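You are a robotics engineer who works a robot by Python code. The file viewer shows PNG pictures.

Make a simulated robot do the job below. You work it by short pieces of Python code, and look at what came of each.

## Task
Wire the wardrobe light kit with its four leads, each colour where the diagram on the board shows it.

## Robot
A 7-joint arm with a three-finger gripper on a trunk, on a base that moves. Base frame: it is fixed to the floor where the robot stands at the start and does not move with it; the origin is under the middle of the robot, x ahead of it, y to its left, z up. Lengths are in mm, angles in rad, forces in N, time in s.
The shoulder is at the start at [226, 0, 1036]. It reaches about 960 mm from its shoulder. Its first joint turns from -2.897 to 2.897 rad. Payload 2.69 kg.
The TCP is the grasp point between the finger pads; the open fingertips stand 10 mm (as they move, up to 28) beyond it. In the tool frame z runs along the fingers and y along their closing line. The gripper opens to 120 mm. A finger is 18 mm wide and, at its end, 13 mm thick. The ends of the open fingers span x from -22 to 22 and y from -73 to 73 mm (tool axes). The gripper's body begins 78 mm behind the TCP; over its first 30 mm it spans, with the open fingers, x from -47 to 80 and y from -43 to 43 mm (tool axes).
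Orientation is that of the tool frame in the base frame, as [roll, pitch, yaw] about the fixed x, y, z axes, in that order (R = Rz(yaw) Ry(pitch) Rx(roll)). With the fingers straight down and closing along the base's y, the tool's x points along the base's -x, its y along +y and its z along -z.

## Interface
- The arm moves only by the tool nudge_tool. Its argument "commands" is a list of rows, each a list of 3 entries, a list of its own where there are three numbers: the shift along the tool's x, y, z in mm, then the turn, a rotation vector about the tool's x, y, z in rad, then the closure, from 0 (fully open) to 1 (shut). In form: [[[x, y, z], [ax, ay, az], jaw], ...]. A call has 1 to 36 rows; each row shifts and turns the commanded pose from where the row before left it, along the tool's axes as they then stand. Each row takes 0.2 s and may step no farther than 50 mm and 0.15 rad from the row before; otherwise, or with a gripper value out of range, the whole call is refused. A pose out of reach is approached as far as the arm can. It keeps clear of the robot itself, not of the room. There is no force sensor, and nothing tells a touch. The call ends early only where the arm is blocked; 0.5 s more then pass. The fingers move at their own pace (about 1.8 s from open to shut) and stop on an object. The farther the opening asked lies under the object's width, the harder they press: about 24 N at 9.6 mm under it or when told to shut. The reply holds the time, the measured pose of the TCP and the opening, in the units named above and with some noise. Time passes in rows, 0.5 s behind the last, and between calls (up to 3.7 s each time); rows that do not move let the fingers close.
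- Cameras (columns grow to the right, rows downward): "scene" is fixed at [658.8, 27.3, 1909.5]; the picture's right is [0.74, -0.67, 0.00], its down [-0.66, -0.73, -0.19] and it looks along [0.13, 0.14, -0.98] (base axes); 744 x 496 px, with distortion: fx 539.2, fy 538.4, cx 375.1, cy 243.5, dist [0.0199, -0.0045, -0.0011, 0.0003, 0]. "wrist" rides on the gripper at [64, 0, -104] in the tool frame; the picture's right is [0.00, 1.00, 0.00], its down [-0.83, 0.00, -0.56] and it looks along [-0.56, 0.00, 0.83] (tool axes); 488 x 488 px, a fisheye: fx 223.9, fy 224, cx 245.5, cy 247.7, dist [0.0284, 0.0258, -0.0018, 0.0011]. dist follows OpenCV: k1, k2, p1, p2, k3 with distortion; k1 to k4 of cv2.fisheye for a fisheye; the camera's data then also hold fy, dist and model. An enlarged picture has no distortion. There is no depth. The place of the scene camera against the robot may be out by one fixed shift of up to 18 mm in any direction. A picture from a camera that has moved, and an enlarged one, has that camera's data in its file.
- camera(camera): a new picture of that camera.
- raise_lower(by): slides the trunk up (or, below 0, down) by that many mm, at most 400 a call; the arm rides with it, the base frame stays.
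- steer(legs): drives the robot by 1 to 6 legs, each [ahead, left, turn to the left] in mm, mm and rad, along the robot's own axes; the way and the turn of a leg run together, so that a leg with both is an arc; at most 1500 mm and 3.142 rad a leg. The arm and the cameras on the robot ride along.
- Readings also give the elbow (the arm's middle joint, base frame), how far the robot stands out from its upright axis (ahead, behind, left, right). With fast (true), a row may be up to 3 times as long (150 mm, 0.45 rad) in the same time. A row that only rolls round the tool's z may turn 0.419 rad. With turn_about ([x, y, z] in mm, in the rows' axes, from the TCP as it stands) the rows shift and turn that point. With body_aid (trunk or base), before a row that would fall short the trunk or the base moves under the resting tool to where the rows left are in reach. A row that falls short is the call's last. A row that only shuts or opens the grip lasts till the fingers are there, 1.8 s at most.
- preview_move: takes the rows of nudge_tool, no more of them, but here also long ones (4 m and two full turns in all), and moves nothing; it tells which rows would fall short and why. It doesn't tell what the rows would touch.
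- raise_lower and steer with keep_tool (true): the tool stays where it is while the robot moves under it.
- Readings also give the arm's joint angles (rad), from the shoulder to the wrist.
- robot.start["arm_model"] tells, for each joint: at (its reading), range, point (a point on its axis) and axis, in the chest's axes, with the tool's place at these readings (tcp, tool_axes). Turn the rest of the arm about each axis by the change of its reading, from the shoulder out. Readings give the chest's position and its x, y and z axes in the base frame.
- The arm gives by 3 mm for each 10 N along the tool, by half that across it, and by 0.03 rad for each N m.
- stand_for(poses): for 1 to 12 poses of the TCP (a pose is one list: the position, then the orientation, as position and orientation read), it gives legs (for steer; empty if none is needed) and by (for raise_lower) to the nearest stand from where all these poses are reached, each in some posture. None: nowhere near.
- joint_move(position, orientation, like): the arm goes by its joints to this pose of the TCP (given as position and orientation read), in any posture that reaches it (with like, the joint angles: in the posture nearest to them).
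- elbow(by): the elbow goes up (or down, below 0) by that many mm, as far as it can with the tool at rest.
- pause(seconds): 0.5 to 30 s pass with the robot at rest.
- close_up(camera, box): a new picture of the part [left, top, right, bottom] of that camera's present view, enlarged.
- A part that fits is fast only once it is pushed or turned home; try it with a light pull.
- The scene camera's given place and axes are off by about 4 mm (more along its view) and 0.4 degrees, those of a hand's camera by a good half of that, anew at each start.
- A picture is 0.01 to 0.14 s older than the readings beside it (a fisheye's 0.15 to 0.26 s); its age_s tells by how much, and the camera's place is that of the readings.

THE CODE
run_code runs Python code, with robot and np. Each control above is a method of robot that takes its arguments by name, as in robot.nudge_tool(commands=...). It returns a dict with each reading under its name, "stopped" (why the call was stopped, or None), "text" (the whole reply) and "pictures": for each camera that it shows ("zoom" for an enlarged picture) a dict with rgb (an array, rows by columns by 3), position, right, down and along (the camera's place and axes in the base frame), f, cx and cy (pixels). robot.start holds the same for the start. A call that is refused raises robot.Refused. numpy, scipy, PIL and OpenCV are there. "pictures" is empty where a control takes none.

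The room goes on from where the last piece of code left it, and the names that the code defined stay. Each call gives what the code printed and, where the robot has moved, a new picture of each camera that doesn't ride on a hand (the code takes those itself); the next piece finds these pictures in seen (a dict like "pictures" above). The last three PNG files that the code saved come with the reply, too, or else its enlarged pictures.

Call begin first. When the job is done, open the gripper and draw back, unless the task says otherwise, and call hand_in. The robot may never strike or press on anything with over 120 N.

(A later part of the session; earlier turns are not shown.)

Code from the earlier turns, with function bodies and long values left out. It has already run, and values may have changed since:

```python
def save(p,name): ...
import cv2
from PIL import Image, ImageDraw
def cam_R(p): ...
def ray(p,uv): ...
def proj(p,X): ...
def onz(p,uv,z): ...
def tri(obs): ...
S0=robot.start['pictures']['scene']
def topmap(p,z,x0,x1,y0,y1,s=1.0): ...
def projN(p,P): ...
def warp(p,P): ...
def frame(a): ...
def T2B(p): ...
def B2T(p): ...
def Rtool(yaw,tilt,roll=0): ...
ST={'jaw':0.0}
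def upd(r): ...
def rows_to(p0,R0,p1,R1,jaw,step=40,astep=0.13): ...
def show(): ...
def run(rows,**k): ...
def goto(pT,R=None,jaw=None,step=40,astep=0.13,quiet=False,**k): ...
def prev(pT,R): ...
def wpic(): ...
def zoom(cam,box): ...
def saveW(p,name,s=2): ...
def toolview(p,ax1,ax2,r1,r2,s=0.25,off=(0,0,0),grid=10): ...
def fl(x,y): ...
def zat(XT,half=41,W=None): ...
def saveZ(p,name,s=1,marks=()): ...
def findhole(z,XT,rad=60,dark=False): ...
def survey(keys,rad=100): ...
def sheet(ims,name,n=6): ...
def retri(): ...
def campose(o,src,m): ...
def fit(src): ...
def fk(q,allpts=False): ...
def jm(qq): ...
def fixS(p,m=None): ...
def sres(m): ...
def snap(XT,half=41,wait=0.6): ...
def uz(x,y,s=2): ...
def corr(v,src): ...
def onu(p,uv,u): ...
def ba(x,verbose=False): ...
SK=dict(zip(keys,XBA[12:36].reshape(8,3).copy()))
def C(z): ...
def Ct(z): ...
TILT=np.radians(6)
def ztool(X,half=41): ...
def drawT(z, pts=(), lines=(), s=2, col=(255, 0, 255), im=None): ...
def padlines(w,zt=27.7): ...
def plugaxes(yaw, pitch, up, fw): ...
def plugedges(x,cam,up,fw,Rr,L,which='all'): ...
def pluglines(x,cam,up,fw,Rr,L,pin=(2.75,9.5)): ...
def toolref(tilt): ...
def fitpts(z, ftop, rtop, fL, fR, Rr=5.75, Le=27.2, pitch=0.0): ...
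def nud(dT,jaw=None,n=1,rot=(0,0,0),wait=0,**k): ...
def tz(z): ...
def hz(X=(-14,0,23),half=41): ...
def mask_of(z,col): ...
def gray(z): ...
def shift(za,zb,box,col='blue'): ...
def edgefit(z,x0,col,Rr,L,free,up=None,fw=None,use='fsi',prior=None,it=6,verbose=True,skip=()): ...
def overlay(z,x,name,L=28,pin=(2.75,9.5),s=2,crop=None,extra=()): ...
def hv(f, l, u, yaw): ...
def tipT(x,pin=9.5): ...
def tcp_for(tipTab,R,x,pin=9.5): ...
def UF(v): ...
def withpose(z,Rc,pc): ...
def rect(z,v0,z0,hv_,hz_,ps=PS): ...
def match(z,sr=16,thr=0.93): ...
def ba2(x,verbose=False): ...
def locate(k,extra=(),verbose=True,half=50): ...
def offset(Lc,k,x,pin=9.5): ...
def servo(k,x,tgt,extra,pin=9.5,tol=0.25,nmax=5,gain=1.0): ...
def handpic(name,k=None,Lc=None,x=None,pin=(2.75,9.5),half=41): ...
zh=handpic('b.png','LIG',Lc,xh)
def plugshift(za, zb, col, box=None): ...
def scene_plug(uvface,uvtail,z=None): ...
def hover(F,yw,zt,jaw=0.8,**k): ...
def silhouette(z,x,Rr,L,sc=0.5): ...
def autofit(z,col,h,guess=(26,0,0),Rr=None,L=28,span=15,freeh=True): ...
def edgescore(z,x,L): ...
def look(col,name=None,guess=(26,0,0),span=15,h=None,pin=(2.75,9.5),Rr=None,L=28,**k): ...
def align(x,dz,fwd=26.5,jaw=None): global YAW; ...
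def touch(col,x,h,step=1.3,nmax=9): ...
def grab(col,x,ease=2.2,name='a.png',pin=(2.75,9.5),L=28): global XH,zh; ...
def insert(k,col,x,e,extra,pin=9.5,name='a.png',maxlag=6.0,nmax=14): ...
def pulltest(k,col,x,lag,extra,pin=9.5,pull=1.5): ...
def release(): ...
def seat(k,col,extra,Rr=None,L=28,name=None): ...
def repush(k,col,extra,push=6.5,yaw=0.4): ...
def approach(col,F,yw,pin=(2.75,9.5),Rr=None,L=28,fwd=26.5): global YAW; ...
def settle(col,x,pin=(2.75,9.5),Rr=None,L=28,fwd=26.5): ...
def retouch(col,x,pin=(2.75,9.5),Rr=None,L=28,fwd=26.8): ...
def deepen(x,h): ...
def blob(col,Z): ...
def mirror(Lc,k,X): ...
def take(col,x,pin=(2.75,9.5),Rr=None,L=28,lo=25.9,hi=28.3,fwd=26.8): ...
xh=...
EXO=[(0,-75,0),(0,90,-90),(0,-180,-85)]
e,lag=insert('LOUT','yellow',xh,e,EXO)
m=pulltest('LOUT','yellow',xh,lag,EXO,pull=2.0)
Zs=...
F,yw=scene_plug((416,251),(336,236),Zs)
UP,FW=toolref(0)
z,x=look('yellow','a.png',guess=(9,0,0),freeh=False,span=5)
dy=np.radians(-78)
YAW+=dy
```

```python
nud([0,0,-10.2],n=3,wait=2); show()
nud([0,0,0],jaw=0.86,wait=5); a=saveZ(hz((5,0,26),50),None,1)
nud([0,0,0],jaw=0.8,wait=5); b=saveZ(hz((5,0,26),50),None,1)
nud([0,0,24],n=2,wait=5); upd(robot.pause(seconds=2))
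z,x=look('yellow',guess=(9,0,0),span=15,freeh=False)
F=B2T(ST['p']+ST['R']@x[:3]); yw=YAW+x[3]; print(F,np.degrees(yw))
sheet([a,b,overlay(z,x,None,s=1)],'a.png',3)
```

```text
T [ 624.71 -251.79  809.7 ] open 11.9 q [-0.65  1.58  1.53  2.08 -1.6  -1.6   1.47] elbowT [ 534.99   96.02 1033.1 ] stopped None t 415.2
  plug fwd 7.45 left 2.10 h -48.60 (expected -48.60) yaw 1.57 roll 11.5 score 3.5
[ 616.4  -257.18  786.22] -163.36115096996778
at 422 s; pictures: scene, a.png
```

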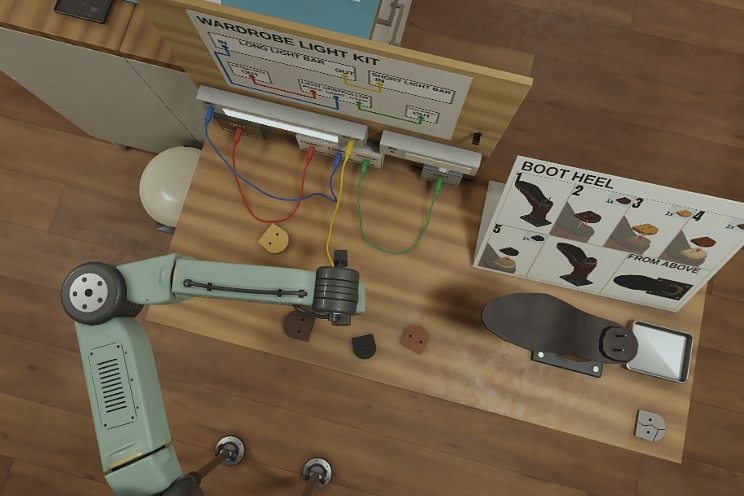

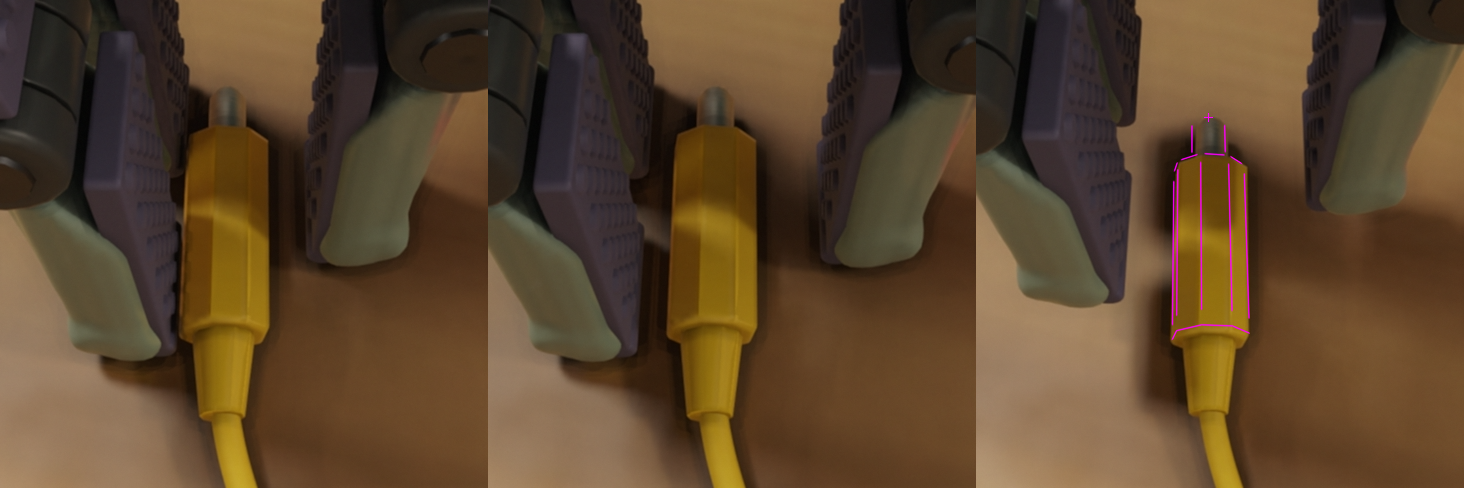

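```python
UP,FW=toolref(TILT)
hover(F,yw,836); YAW=yw; upd(robot.pause(seconds=0.5))
z,x=look('yellow',freeh=False); align(x,817-ST['p'][2]); z,x=look('yellow','c.png',freeh=False,span=5)
xh=take('yellow',x,lo=26.0,hi=28.4,fwd=27.0)
if xh is not None: xh=deepen(xh,-24.05); XH=xh; print(xh[:3],np.dot(xh[:3],FW))
```

```text
T [ 640.06 -249.55  835.9 ] open 24.2 q [-0.64  1.57  1.48  1.96 -1.71 -1.65  1.55] elbowT [ 534.5    93.83 1039.5 ] stopped None t 422.6
  err [-1.26  0.19 -0.1 ] [-0.005, -0.0013, 0.0054]
  plug fwd 24.48 left 0.00 h -49.60 (expected -49.60) yaw -1.78 roll 12.3 score 4.4
  plug fwd 26.49 left 0.11 h -31.30 (expected -31.30) yaw 0.05 roll 11.0 score 3.9
  plug fwd 27.52 left 0.00 h -27.70 (expected -27.70) yaw 0.33 roll 9.1 score 4.0
   down 0 [7.86 4.51] 0.997 811.1 -198.7
   down 1 [-0.5   4.39] 0.997 811.0 -198.7
   down 2 [-0.14  3.98] 0.999 810.7 -198.7
   down 3 [-0.36  3.27] 0.998 810.6 -198.7
   down 4 [-0.52  0.45] 0.997 810.6 -198.7
   down 5 [-1.5   0.58] 0.997 810.4 -198.7
  plug fwd 27.31 left 0.66 h -23.60 (expected -23.60) yaw 1.39 roll 14.9 score 3.8
  on closing [-8.32 -0.72] 0.9954017400741577 open 12.0
  after lift [-8.34 -0.8 ] 0.9947723150253296 open 12.0
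fit face [-24.63  -0.35  26.31] h -23.6 fwd 27.24 yaw/pitch/roll [-1.68  0.   12.45] R 5.872 mad 0.18
[-24.97  -0.34  26.81] 27.6305310780784
at 432 s; pictures: scene, c.png, b.png, a.png
```

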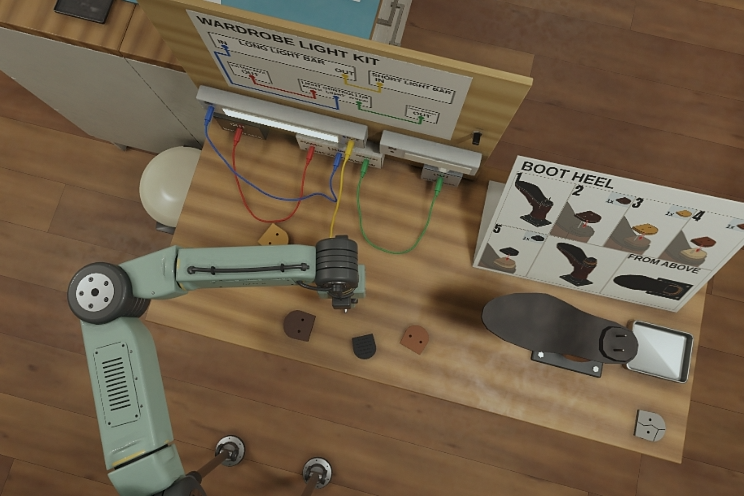

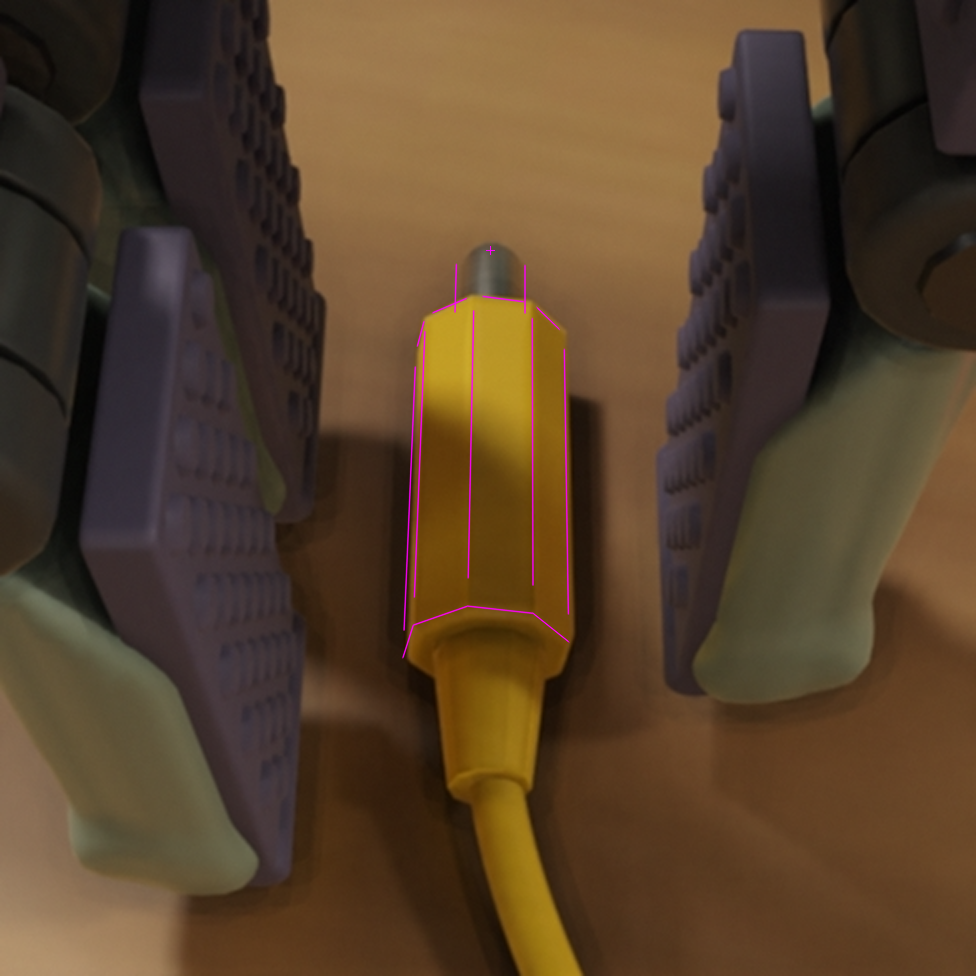

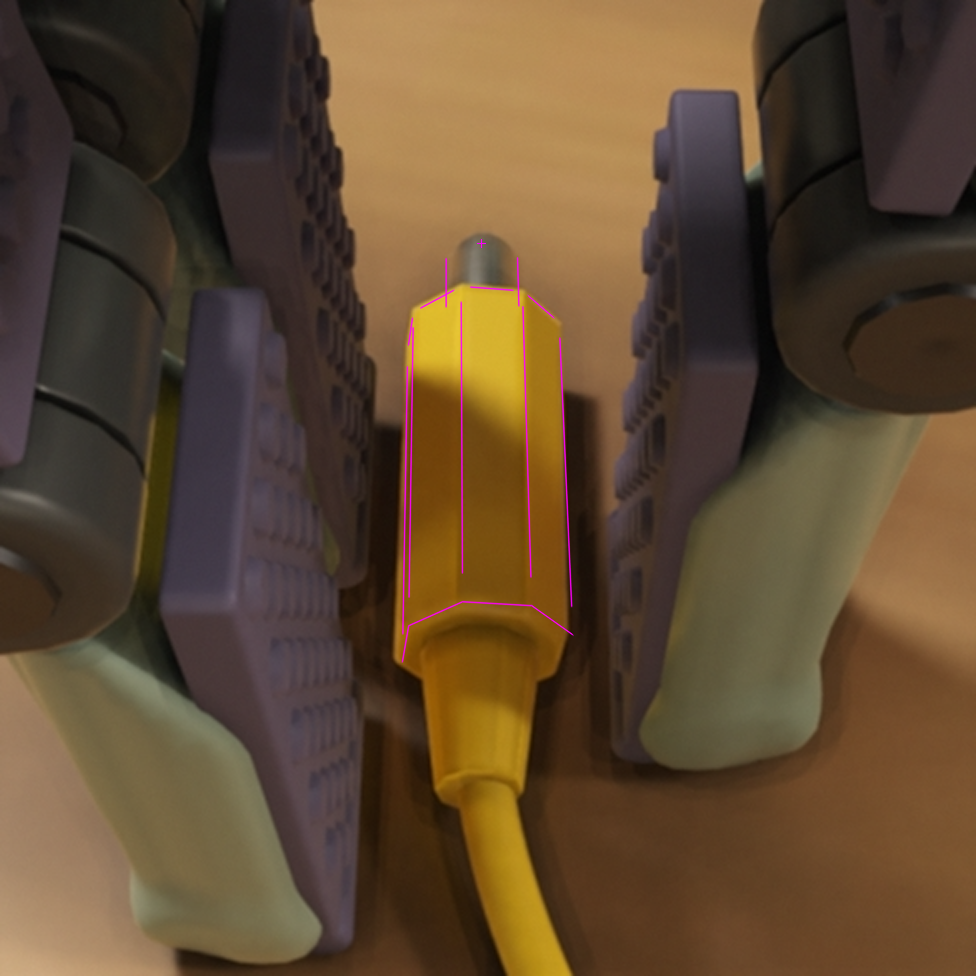

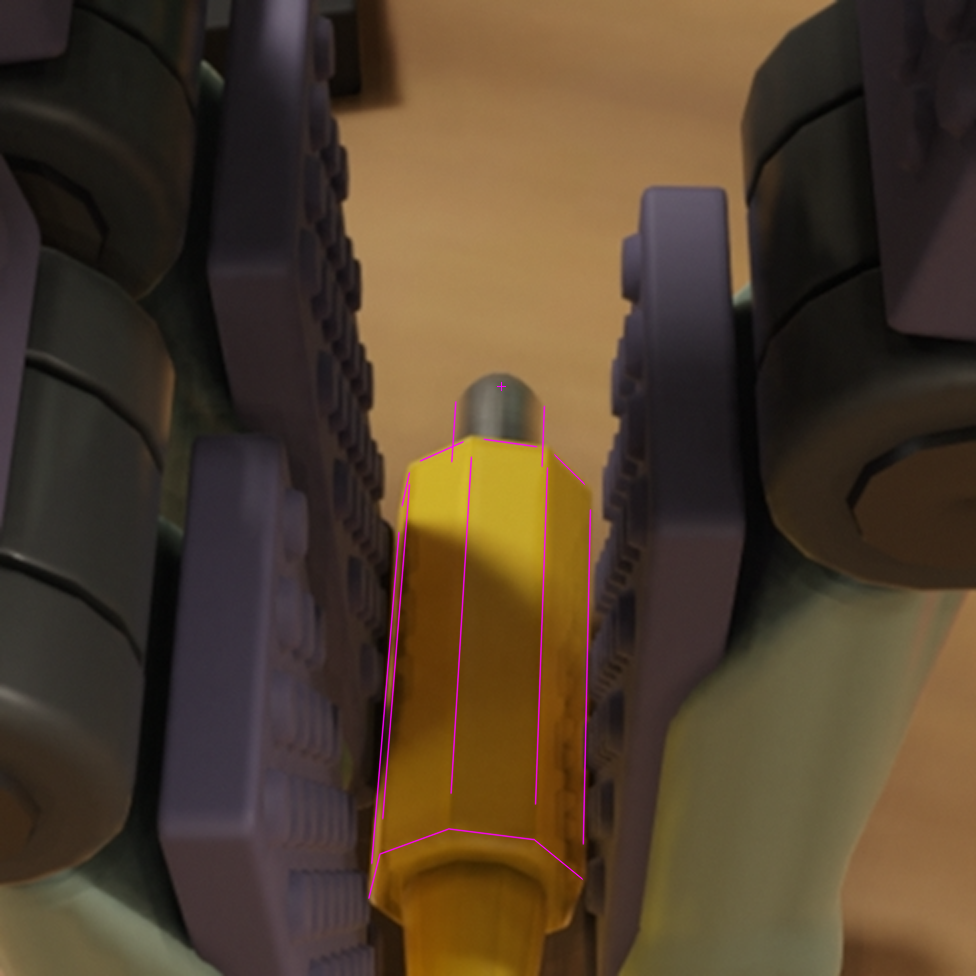

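```python
goto([665,-262,900],Rtool(np.radians(-152),TILT),step=20,astep=0.1,quiet=True)
goto([705,-325,955],Rtool(np.radians(-100),TILT),step=20,astep=0.1,quiet=True)
goto([770,-340,970],Rtool(np.radians(-45),TILT),step=20,astep=0.1,quiet=True)
goto([825,-295,970],Rtool(np.radians(-5),TILT),step=20,astep=0.1,quiet=True)
Rins=Rtool(np.radians(1.2),TILT)
goto(tcp_for(SK['SIN']+[-30,0,12],Rins,xh),Rins,step=20,astep=0.1)
saveW(wpic(),'a.png')
z=handpic(None); print('plug shift',plugshift(zh,z,'yellow'))
EXI=[(0,90,0),(0,140,-90),(0,-105,-85)]
Lc,e=servo('SIN',xh,[-11,0,0],EXI,nmax=1)
Lc,e=servo('SIN',xh,[-3.5,0,0.2],EXI,nmax=3,tol=0.4,gain=0.8)
z=handpic('b.png','SIN',Lc,xh); print('plug shift',plugshift(zh,z,'yellow'))
```

```text
T [ 854.01 -272.79  951.3 ] open 12.0 q [-0.29  1.88  1.61  1.14 -1.78 -1.59 -0.86] elbowT [ 566.83  -27.65 1141.6 ] stopped None t 441.2
  err [-0.32 -1.51  0.9 ] [0.0041, -0.0033, 0.0043]
plug shift (array([-1.39, -0.15], dtype=float32), 0.9584361910820007)
  loc n 81 med px 0.08 d [-0.37 -0.32  0.61] [ 0.72 -1.44  0.62] tcp vis-read [ 0.01  1.98 -0.93]
  tip - socket [-30.19   0.38  12.16] axis yaw/pitch deg [-0.61  0.3 ]
  loc n 84 med px 0.08 d [ 0.74 -0.09  0.17] [ 1.79 -1.94 -1.66] tcp vis-read [0.45 0.91 1.09]
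  tip - socket [-11.66   0.57   0.21] axis yaw/pitch deg [-0.7   0.34]
  loc n 84 med px 0.09 d [ 0.74 -0.09  0.17] [ 1.79 -1.94 -1.67] tcp vis-read [0.45 0.91 1.09]
  tip - socket [-11.66   0.57   0.21] axis yaw/pitch deg [-0.7   0.34]
  loc n 83 med px 0.08 d [0.73 0.32 0.75] [-0.12 -2.79  0.1 ] tcp vis-read [0.27 2.04 0.15]
  tip - socket [-5.18  0.95  0.47] axis yaw/pitch deg [-0.64  0.34]
  loc n 82 med px 0.1 d [ 0.54 -0.6  -0.05] [ 2.65 -3.68 -0.39] tcp vis-read [-0.01  1.57  0.1 ]
  tip - socket [-3.16 -0.45 -0.37] axis yaw/pitch deg [-0.69  0.36]
  loc n 82 med px 0.09 d [ 0.26 -0.91 -0.05] [ 0.74 -1.11 -0.45] tcp vis-read [0.21 1.09 1.12]
  tip - socket [-3.13 -0.3   0.77] axis yaw/pitch deg [-0.67  0.38]
plug shift (array([-0.65,  0.08], dtype=float32), 0.9741641879081726)
at 446 s; pictures: scene, a.png, b.png
```

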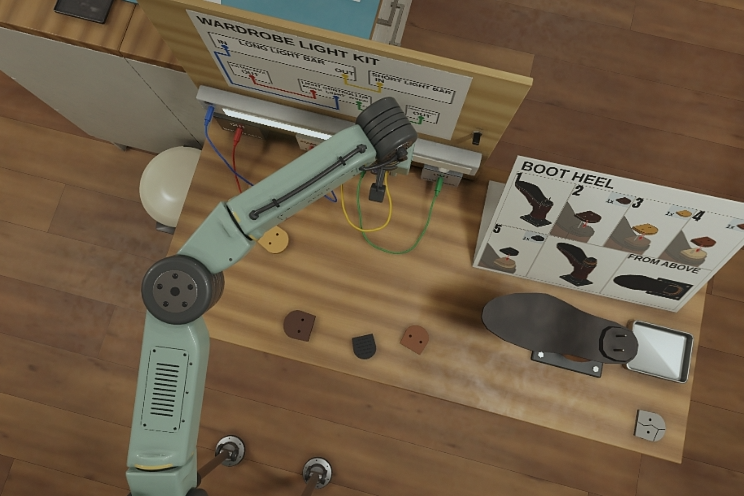

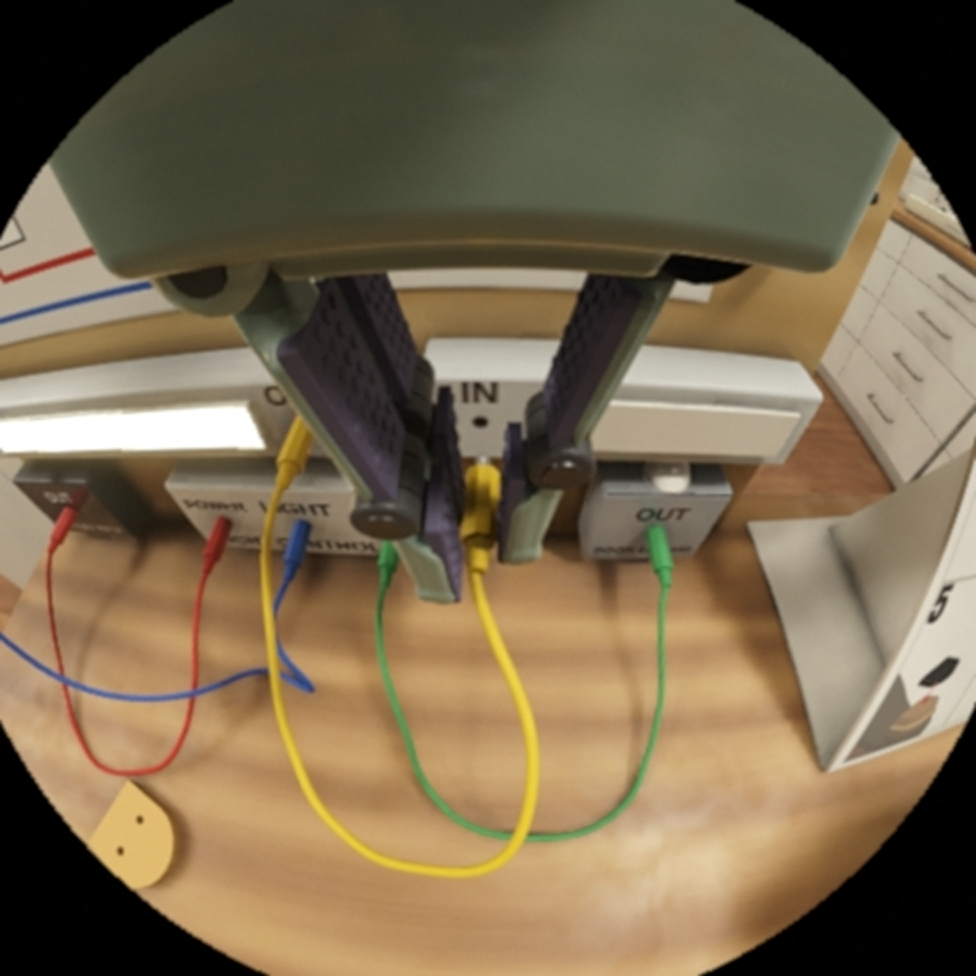

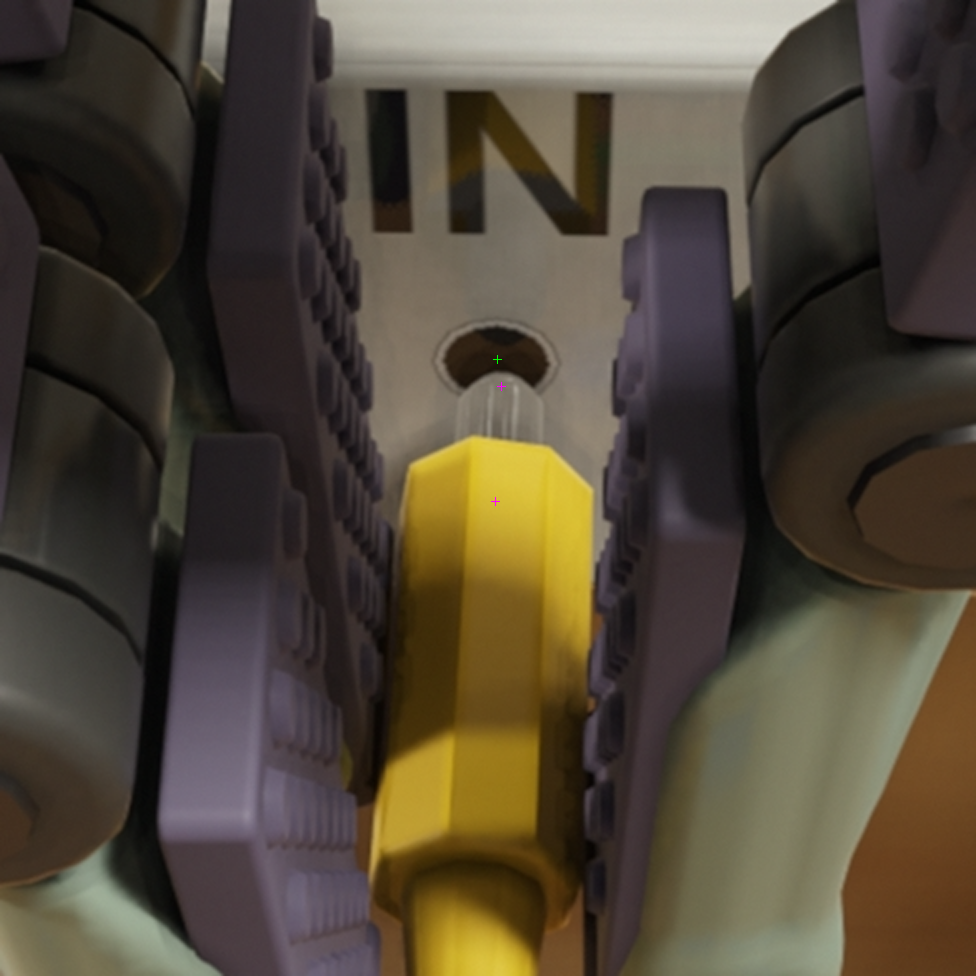

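```python
e,lag=insert('SIN','yellow',xh,e-[0,0,0.4],EXI,maxlag=5.2)
```

```text
tip - socket [-1.11  0.18 -0.48] axis yaw/pitch deg [-0.64  0.36]
   step 0 lag 0.3 plug px [0.15 0.01] 0.999 n 80 None
  tip - socket [0.66 0.05 0.25] axis yaw/pitch deg [-0.6   0.26]
   step 1 lag 0.8 plug px [0.2  0.05] 0.998 n 82 None
  tip - socket [2.41 0.02 0.34] axis yaw/pitch deg [-0.61  0.04]
   step 2 lag 1.4 plug px [ 0.31 -0.01] 0.996 n 83 None
  tip - socket [ 3.5  -0.08  0.29] axis yaw/pitch deg [-0.65 -0.18]
   step 3 lag 2.6 plug px [ 0.69 -0.02] 0.992 n 84 None
  tip - socket [ 4.79 -0.18  0.44] axis yaw/pitch deg [-0.63 -0.51]
   step 4 lag 3.6 plug px [ 1.07 -0.09] 0.992 n 79 None
  tip - socket [ 7.9  -0.26  0.44] axis yaw/pitch deg [-0.7  -0.49]
   step 5 lag 2.8 plug px [ 1.06 -0.85] 0.992 n 79 None
  tip - socket [ 9.2  -0.29  0.45] axis yaw/pitch deg [-0.66 -0.44]
   step 6 lag 3.8 plug px [ 0.97 -0.8 ] 0.992 n 81 None
  tip - socket [ 9.17 -0.3   0.44] axis yaw/pitch deg [-0.65 -0.57]
   step 7 lag 5.3 plug px [ 1.05 -0.94] 0.992 n 83 None
lag limit
at 453 s; pictures: scene, a.png
```

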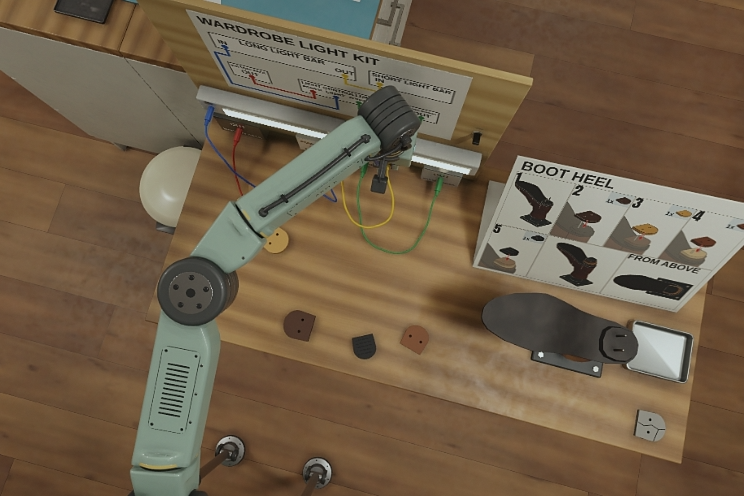

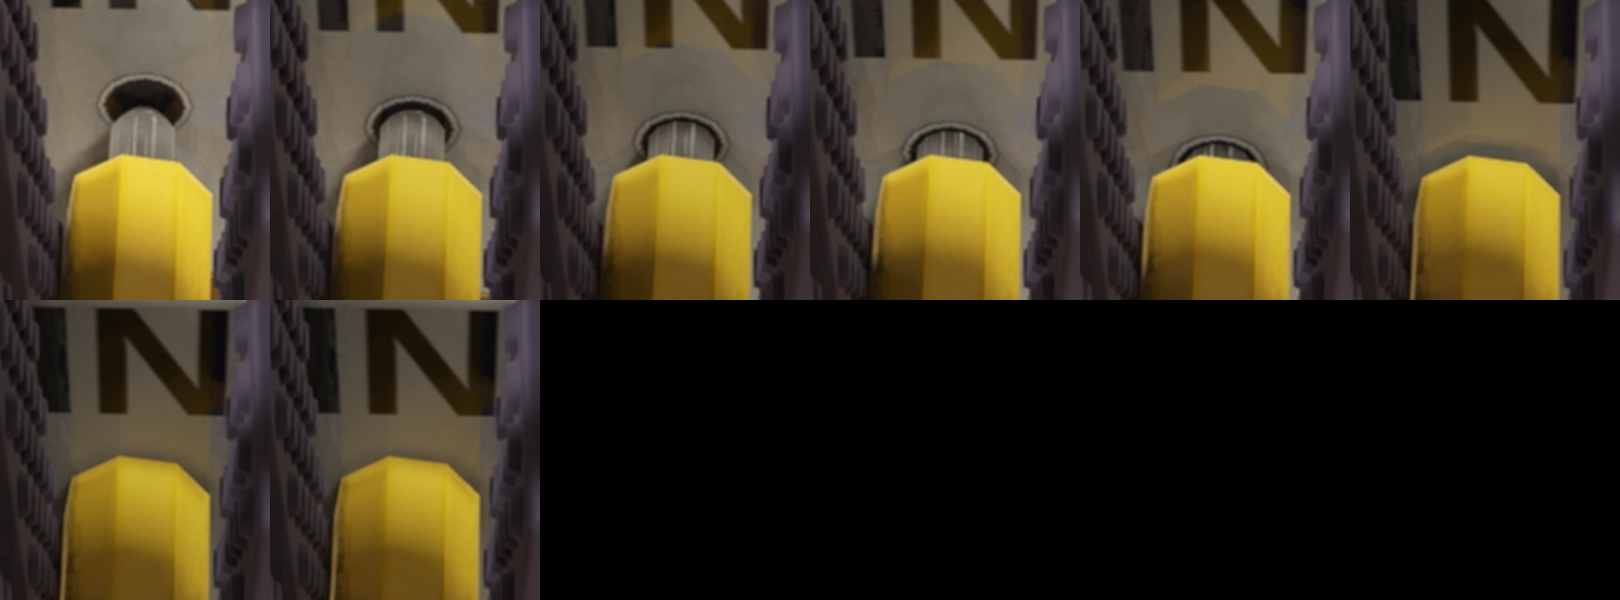

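```python
m=pulltest('SIN','yellow',xh,lag,EXI,pull=2.0)
if m>-0.5:
    release(); seat('SIN','yellow',EXI,name='c.png')
    goto([810,-272,1040],Rtool(0,TILT),quiet=True)
    goto([700,-170,1050],Rtool(0,np.radians(35)),jaw=0.0,quiet=True); upd(robot.pause(seconds=2))
    Image.fromarray(saveZ(zoom('wrist',[105,80,385,360]),None,2)).save('a.png')
    goto([500,-250,1050],Rtool(0,0)); upd(robot.pause(seconds=5))
    save(zoom('scene',[180,60,500,275]),'b.png')
```

```text
tip - socket [ 9.17 -0.3   0.43] axis yaw/pitch deg [-0.66 -0.57]
  tip - socket [ 9.17 -0.25  0.52] axis yaw/pitch deg [-0.67  0.56]
  pull: hand moved -0.00 plug px [-0.11  0.26]
T [ 868.75 -275.29  959.2 ] open 24.0 q [-0.24  1.87  1.61  1.03 -1.77 -1.61 -0.8 ] elbowT [ 569.35  -46.05 1140.2 ] stopped None t 457.4
  loc n 75 med px 0.08 d [0.02 0.18 0.56] [ 0.1  -1.23  0.45] tcp vis-read [0.9  3.34 0.61]
  seat SIN [ 0.27 -0.09  0.  ] roll 12.101031270332086
T [ 499.3  -249.84 1054.1 ] open 119.3 q [-0.73  1.98  0.99  2.16 -2.24 -1.76 -1.6 ] elbowT [ 486.77  101.48 1198.7 ] stopped None t 463.4
  err [-0.7   0.16  4.1 ] [0.0026, -0.004, 0.0064]
at 468 s; pictures: scene, c.png, a.png, b.png
```

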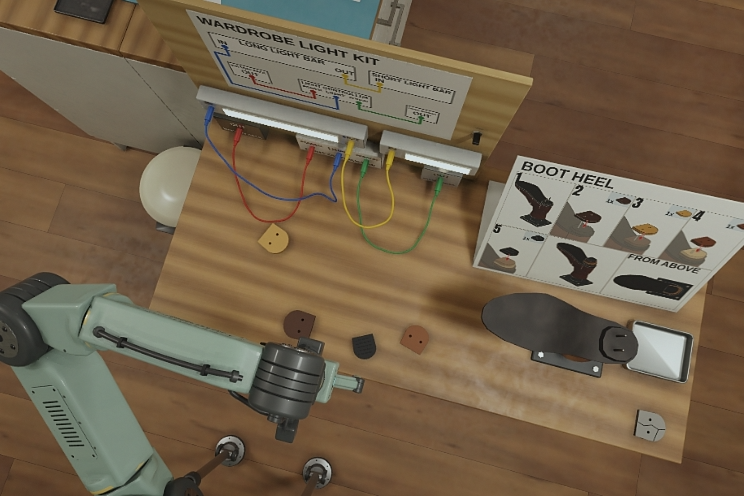

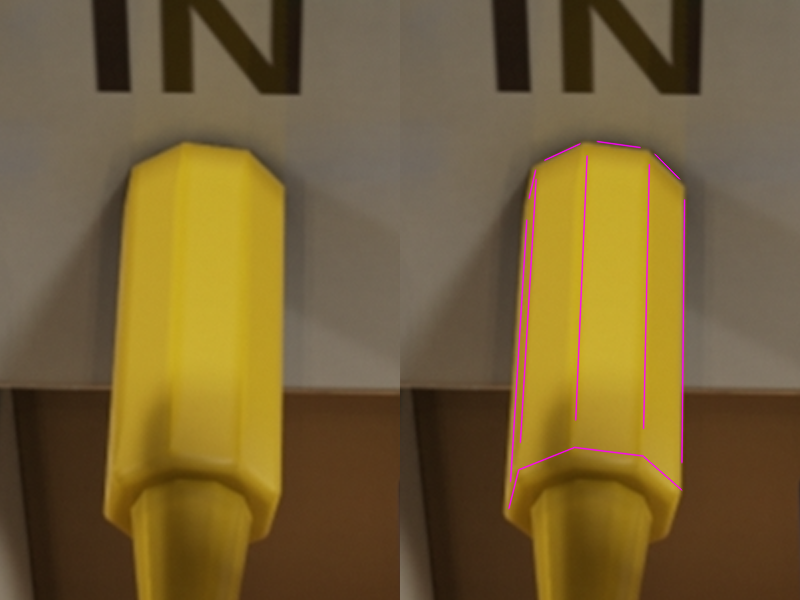

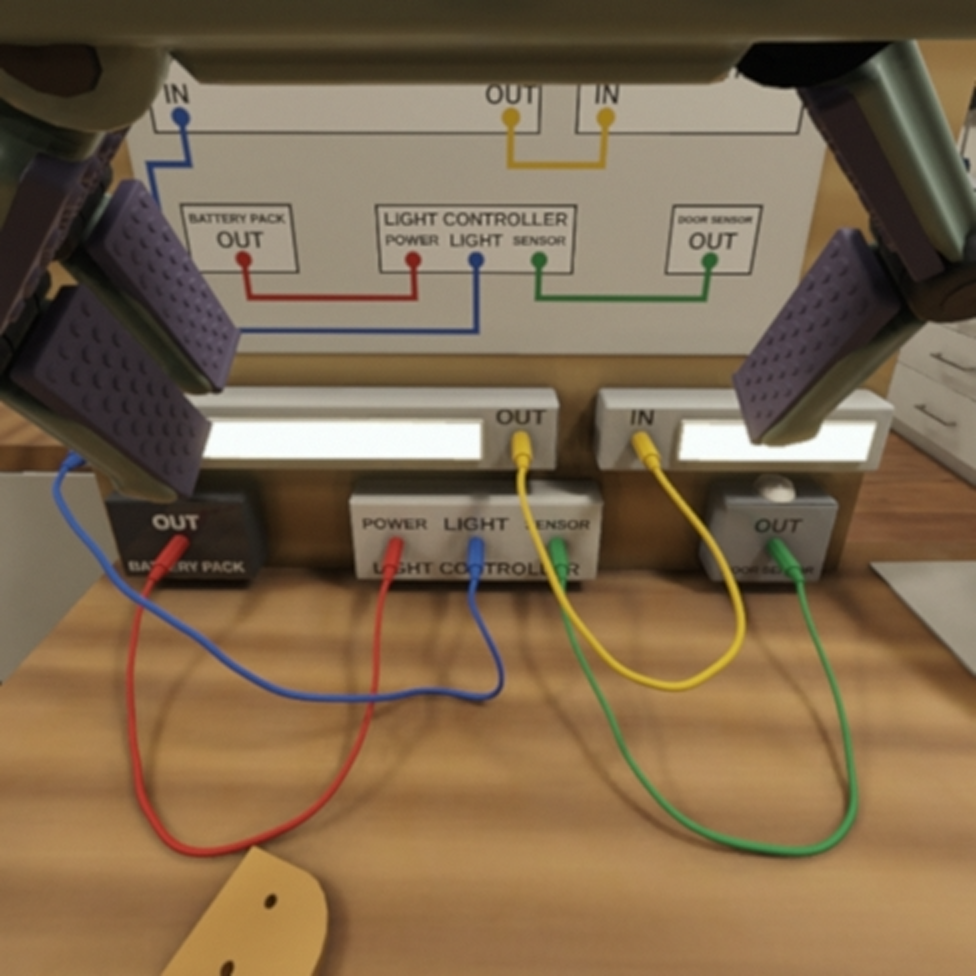

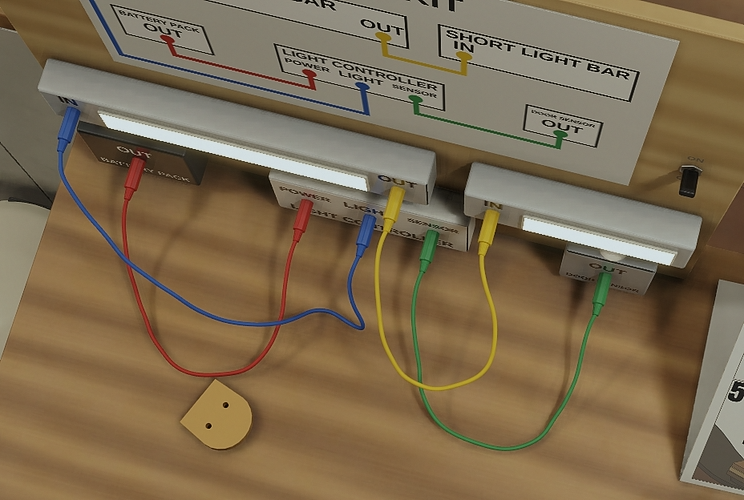

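```python
S1=robot.camera(camera='scene')['pictures']['scene']
g0,g1=gray(S0),gray(S1)
for nm,(x_,y_) in dict(yellow_heel=(273,240),brown=(299,322),black=(364,346),orange=(415,339),grey=(650,426),tray=(660,350),boot=(615,343),sign=(480,255),switch=(476,138)).items():
    r=cv2.matchTemplate(g1[y_-25:y_+25,x_-25:x_+25],g0[y_-13:y_+13,x_-13:x_+13],cv2.TM_CCOEFF_NORMED); _,mx,_,l=cv2.minMaxLoc(r); print(nm,'shift px',l[0]-12,l[1]-12,round(mx,3))
print(ST['r']['opening'])
```

```text
yellow_heel shift px 0 0 0.998
brown shift px 0 0 0.998
black shift px 0 0 0.999
orange shift px 0 0 0.993
grey shift px 0 0 0.999
tray shift px 0 0 0.997
boot shift px 0 0 0.998
sign shift px 0 0 0.997
switch shift px 0 0 0.998
119.3
at 468 s; pictures: none, as the robot has not moved
```

Request:
hand_in()

```text
Handed in.
```

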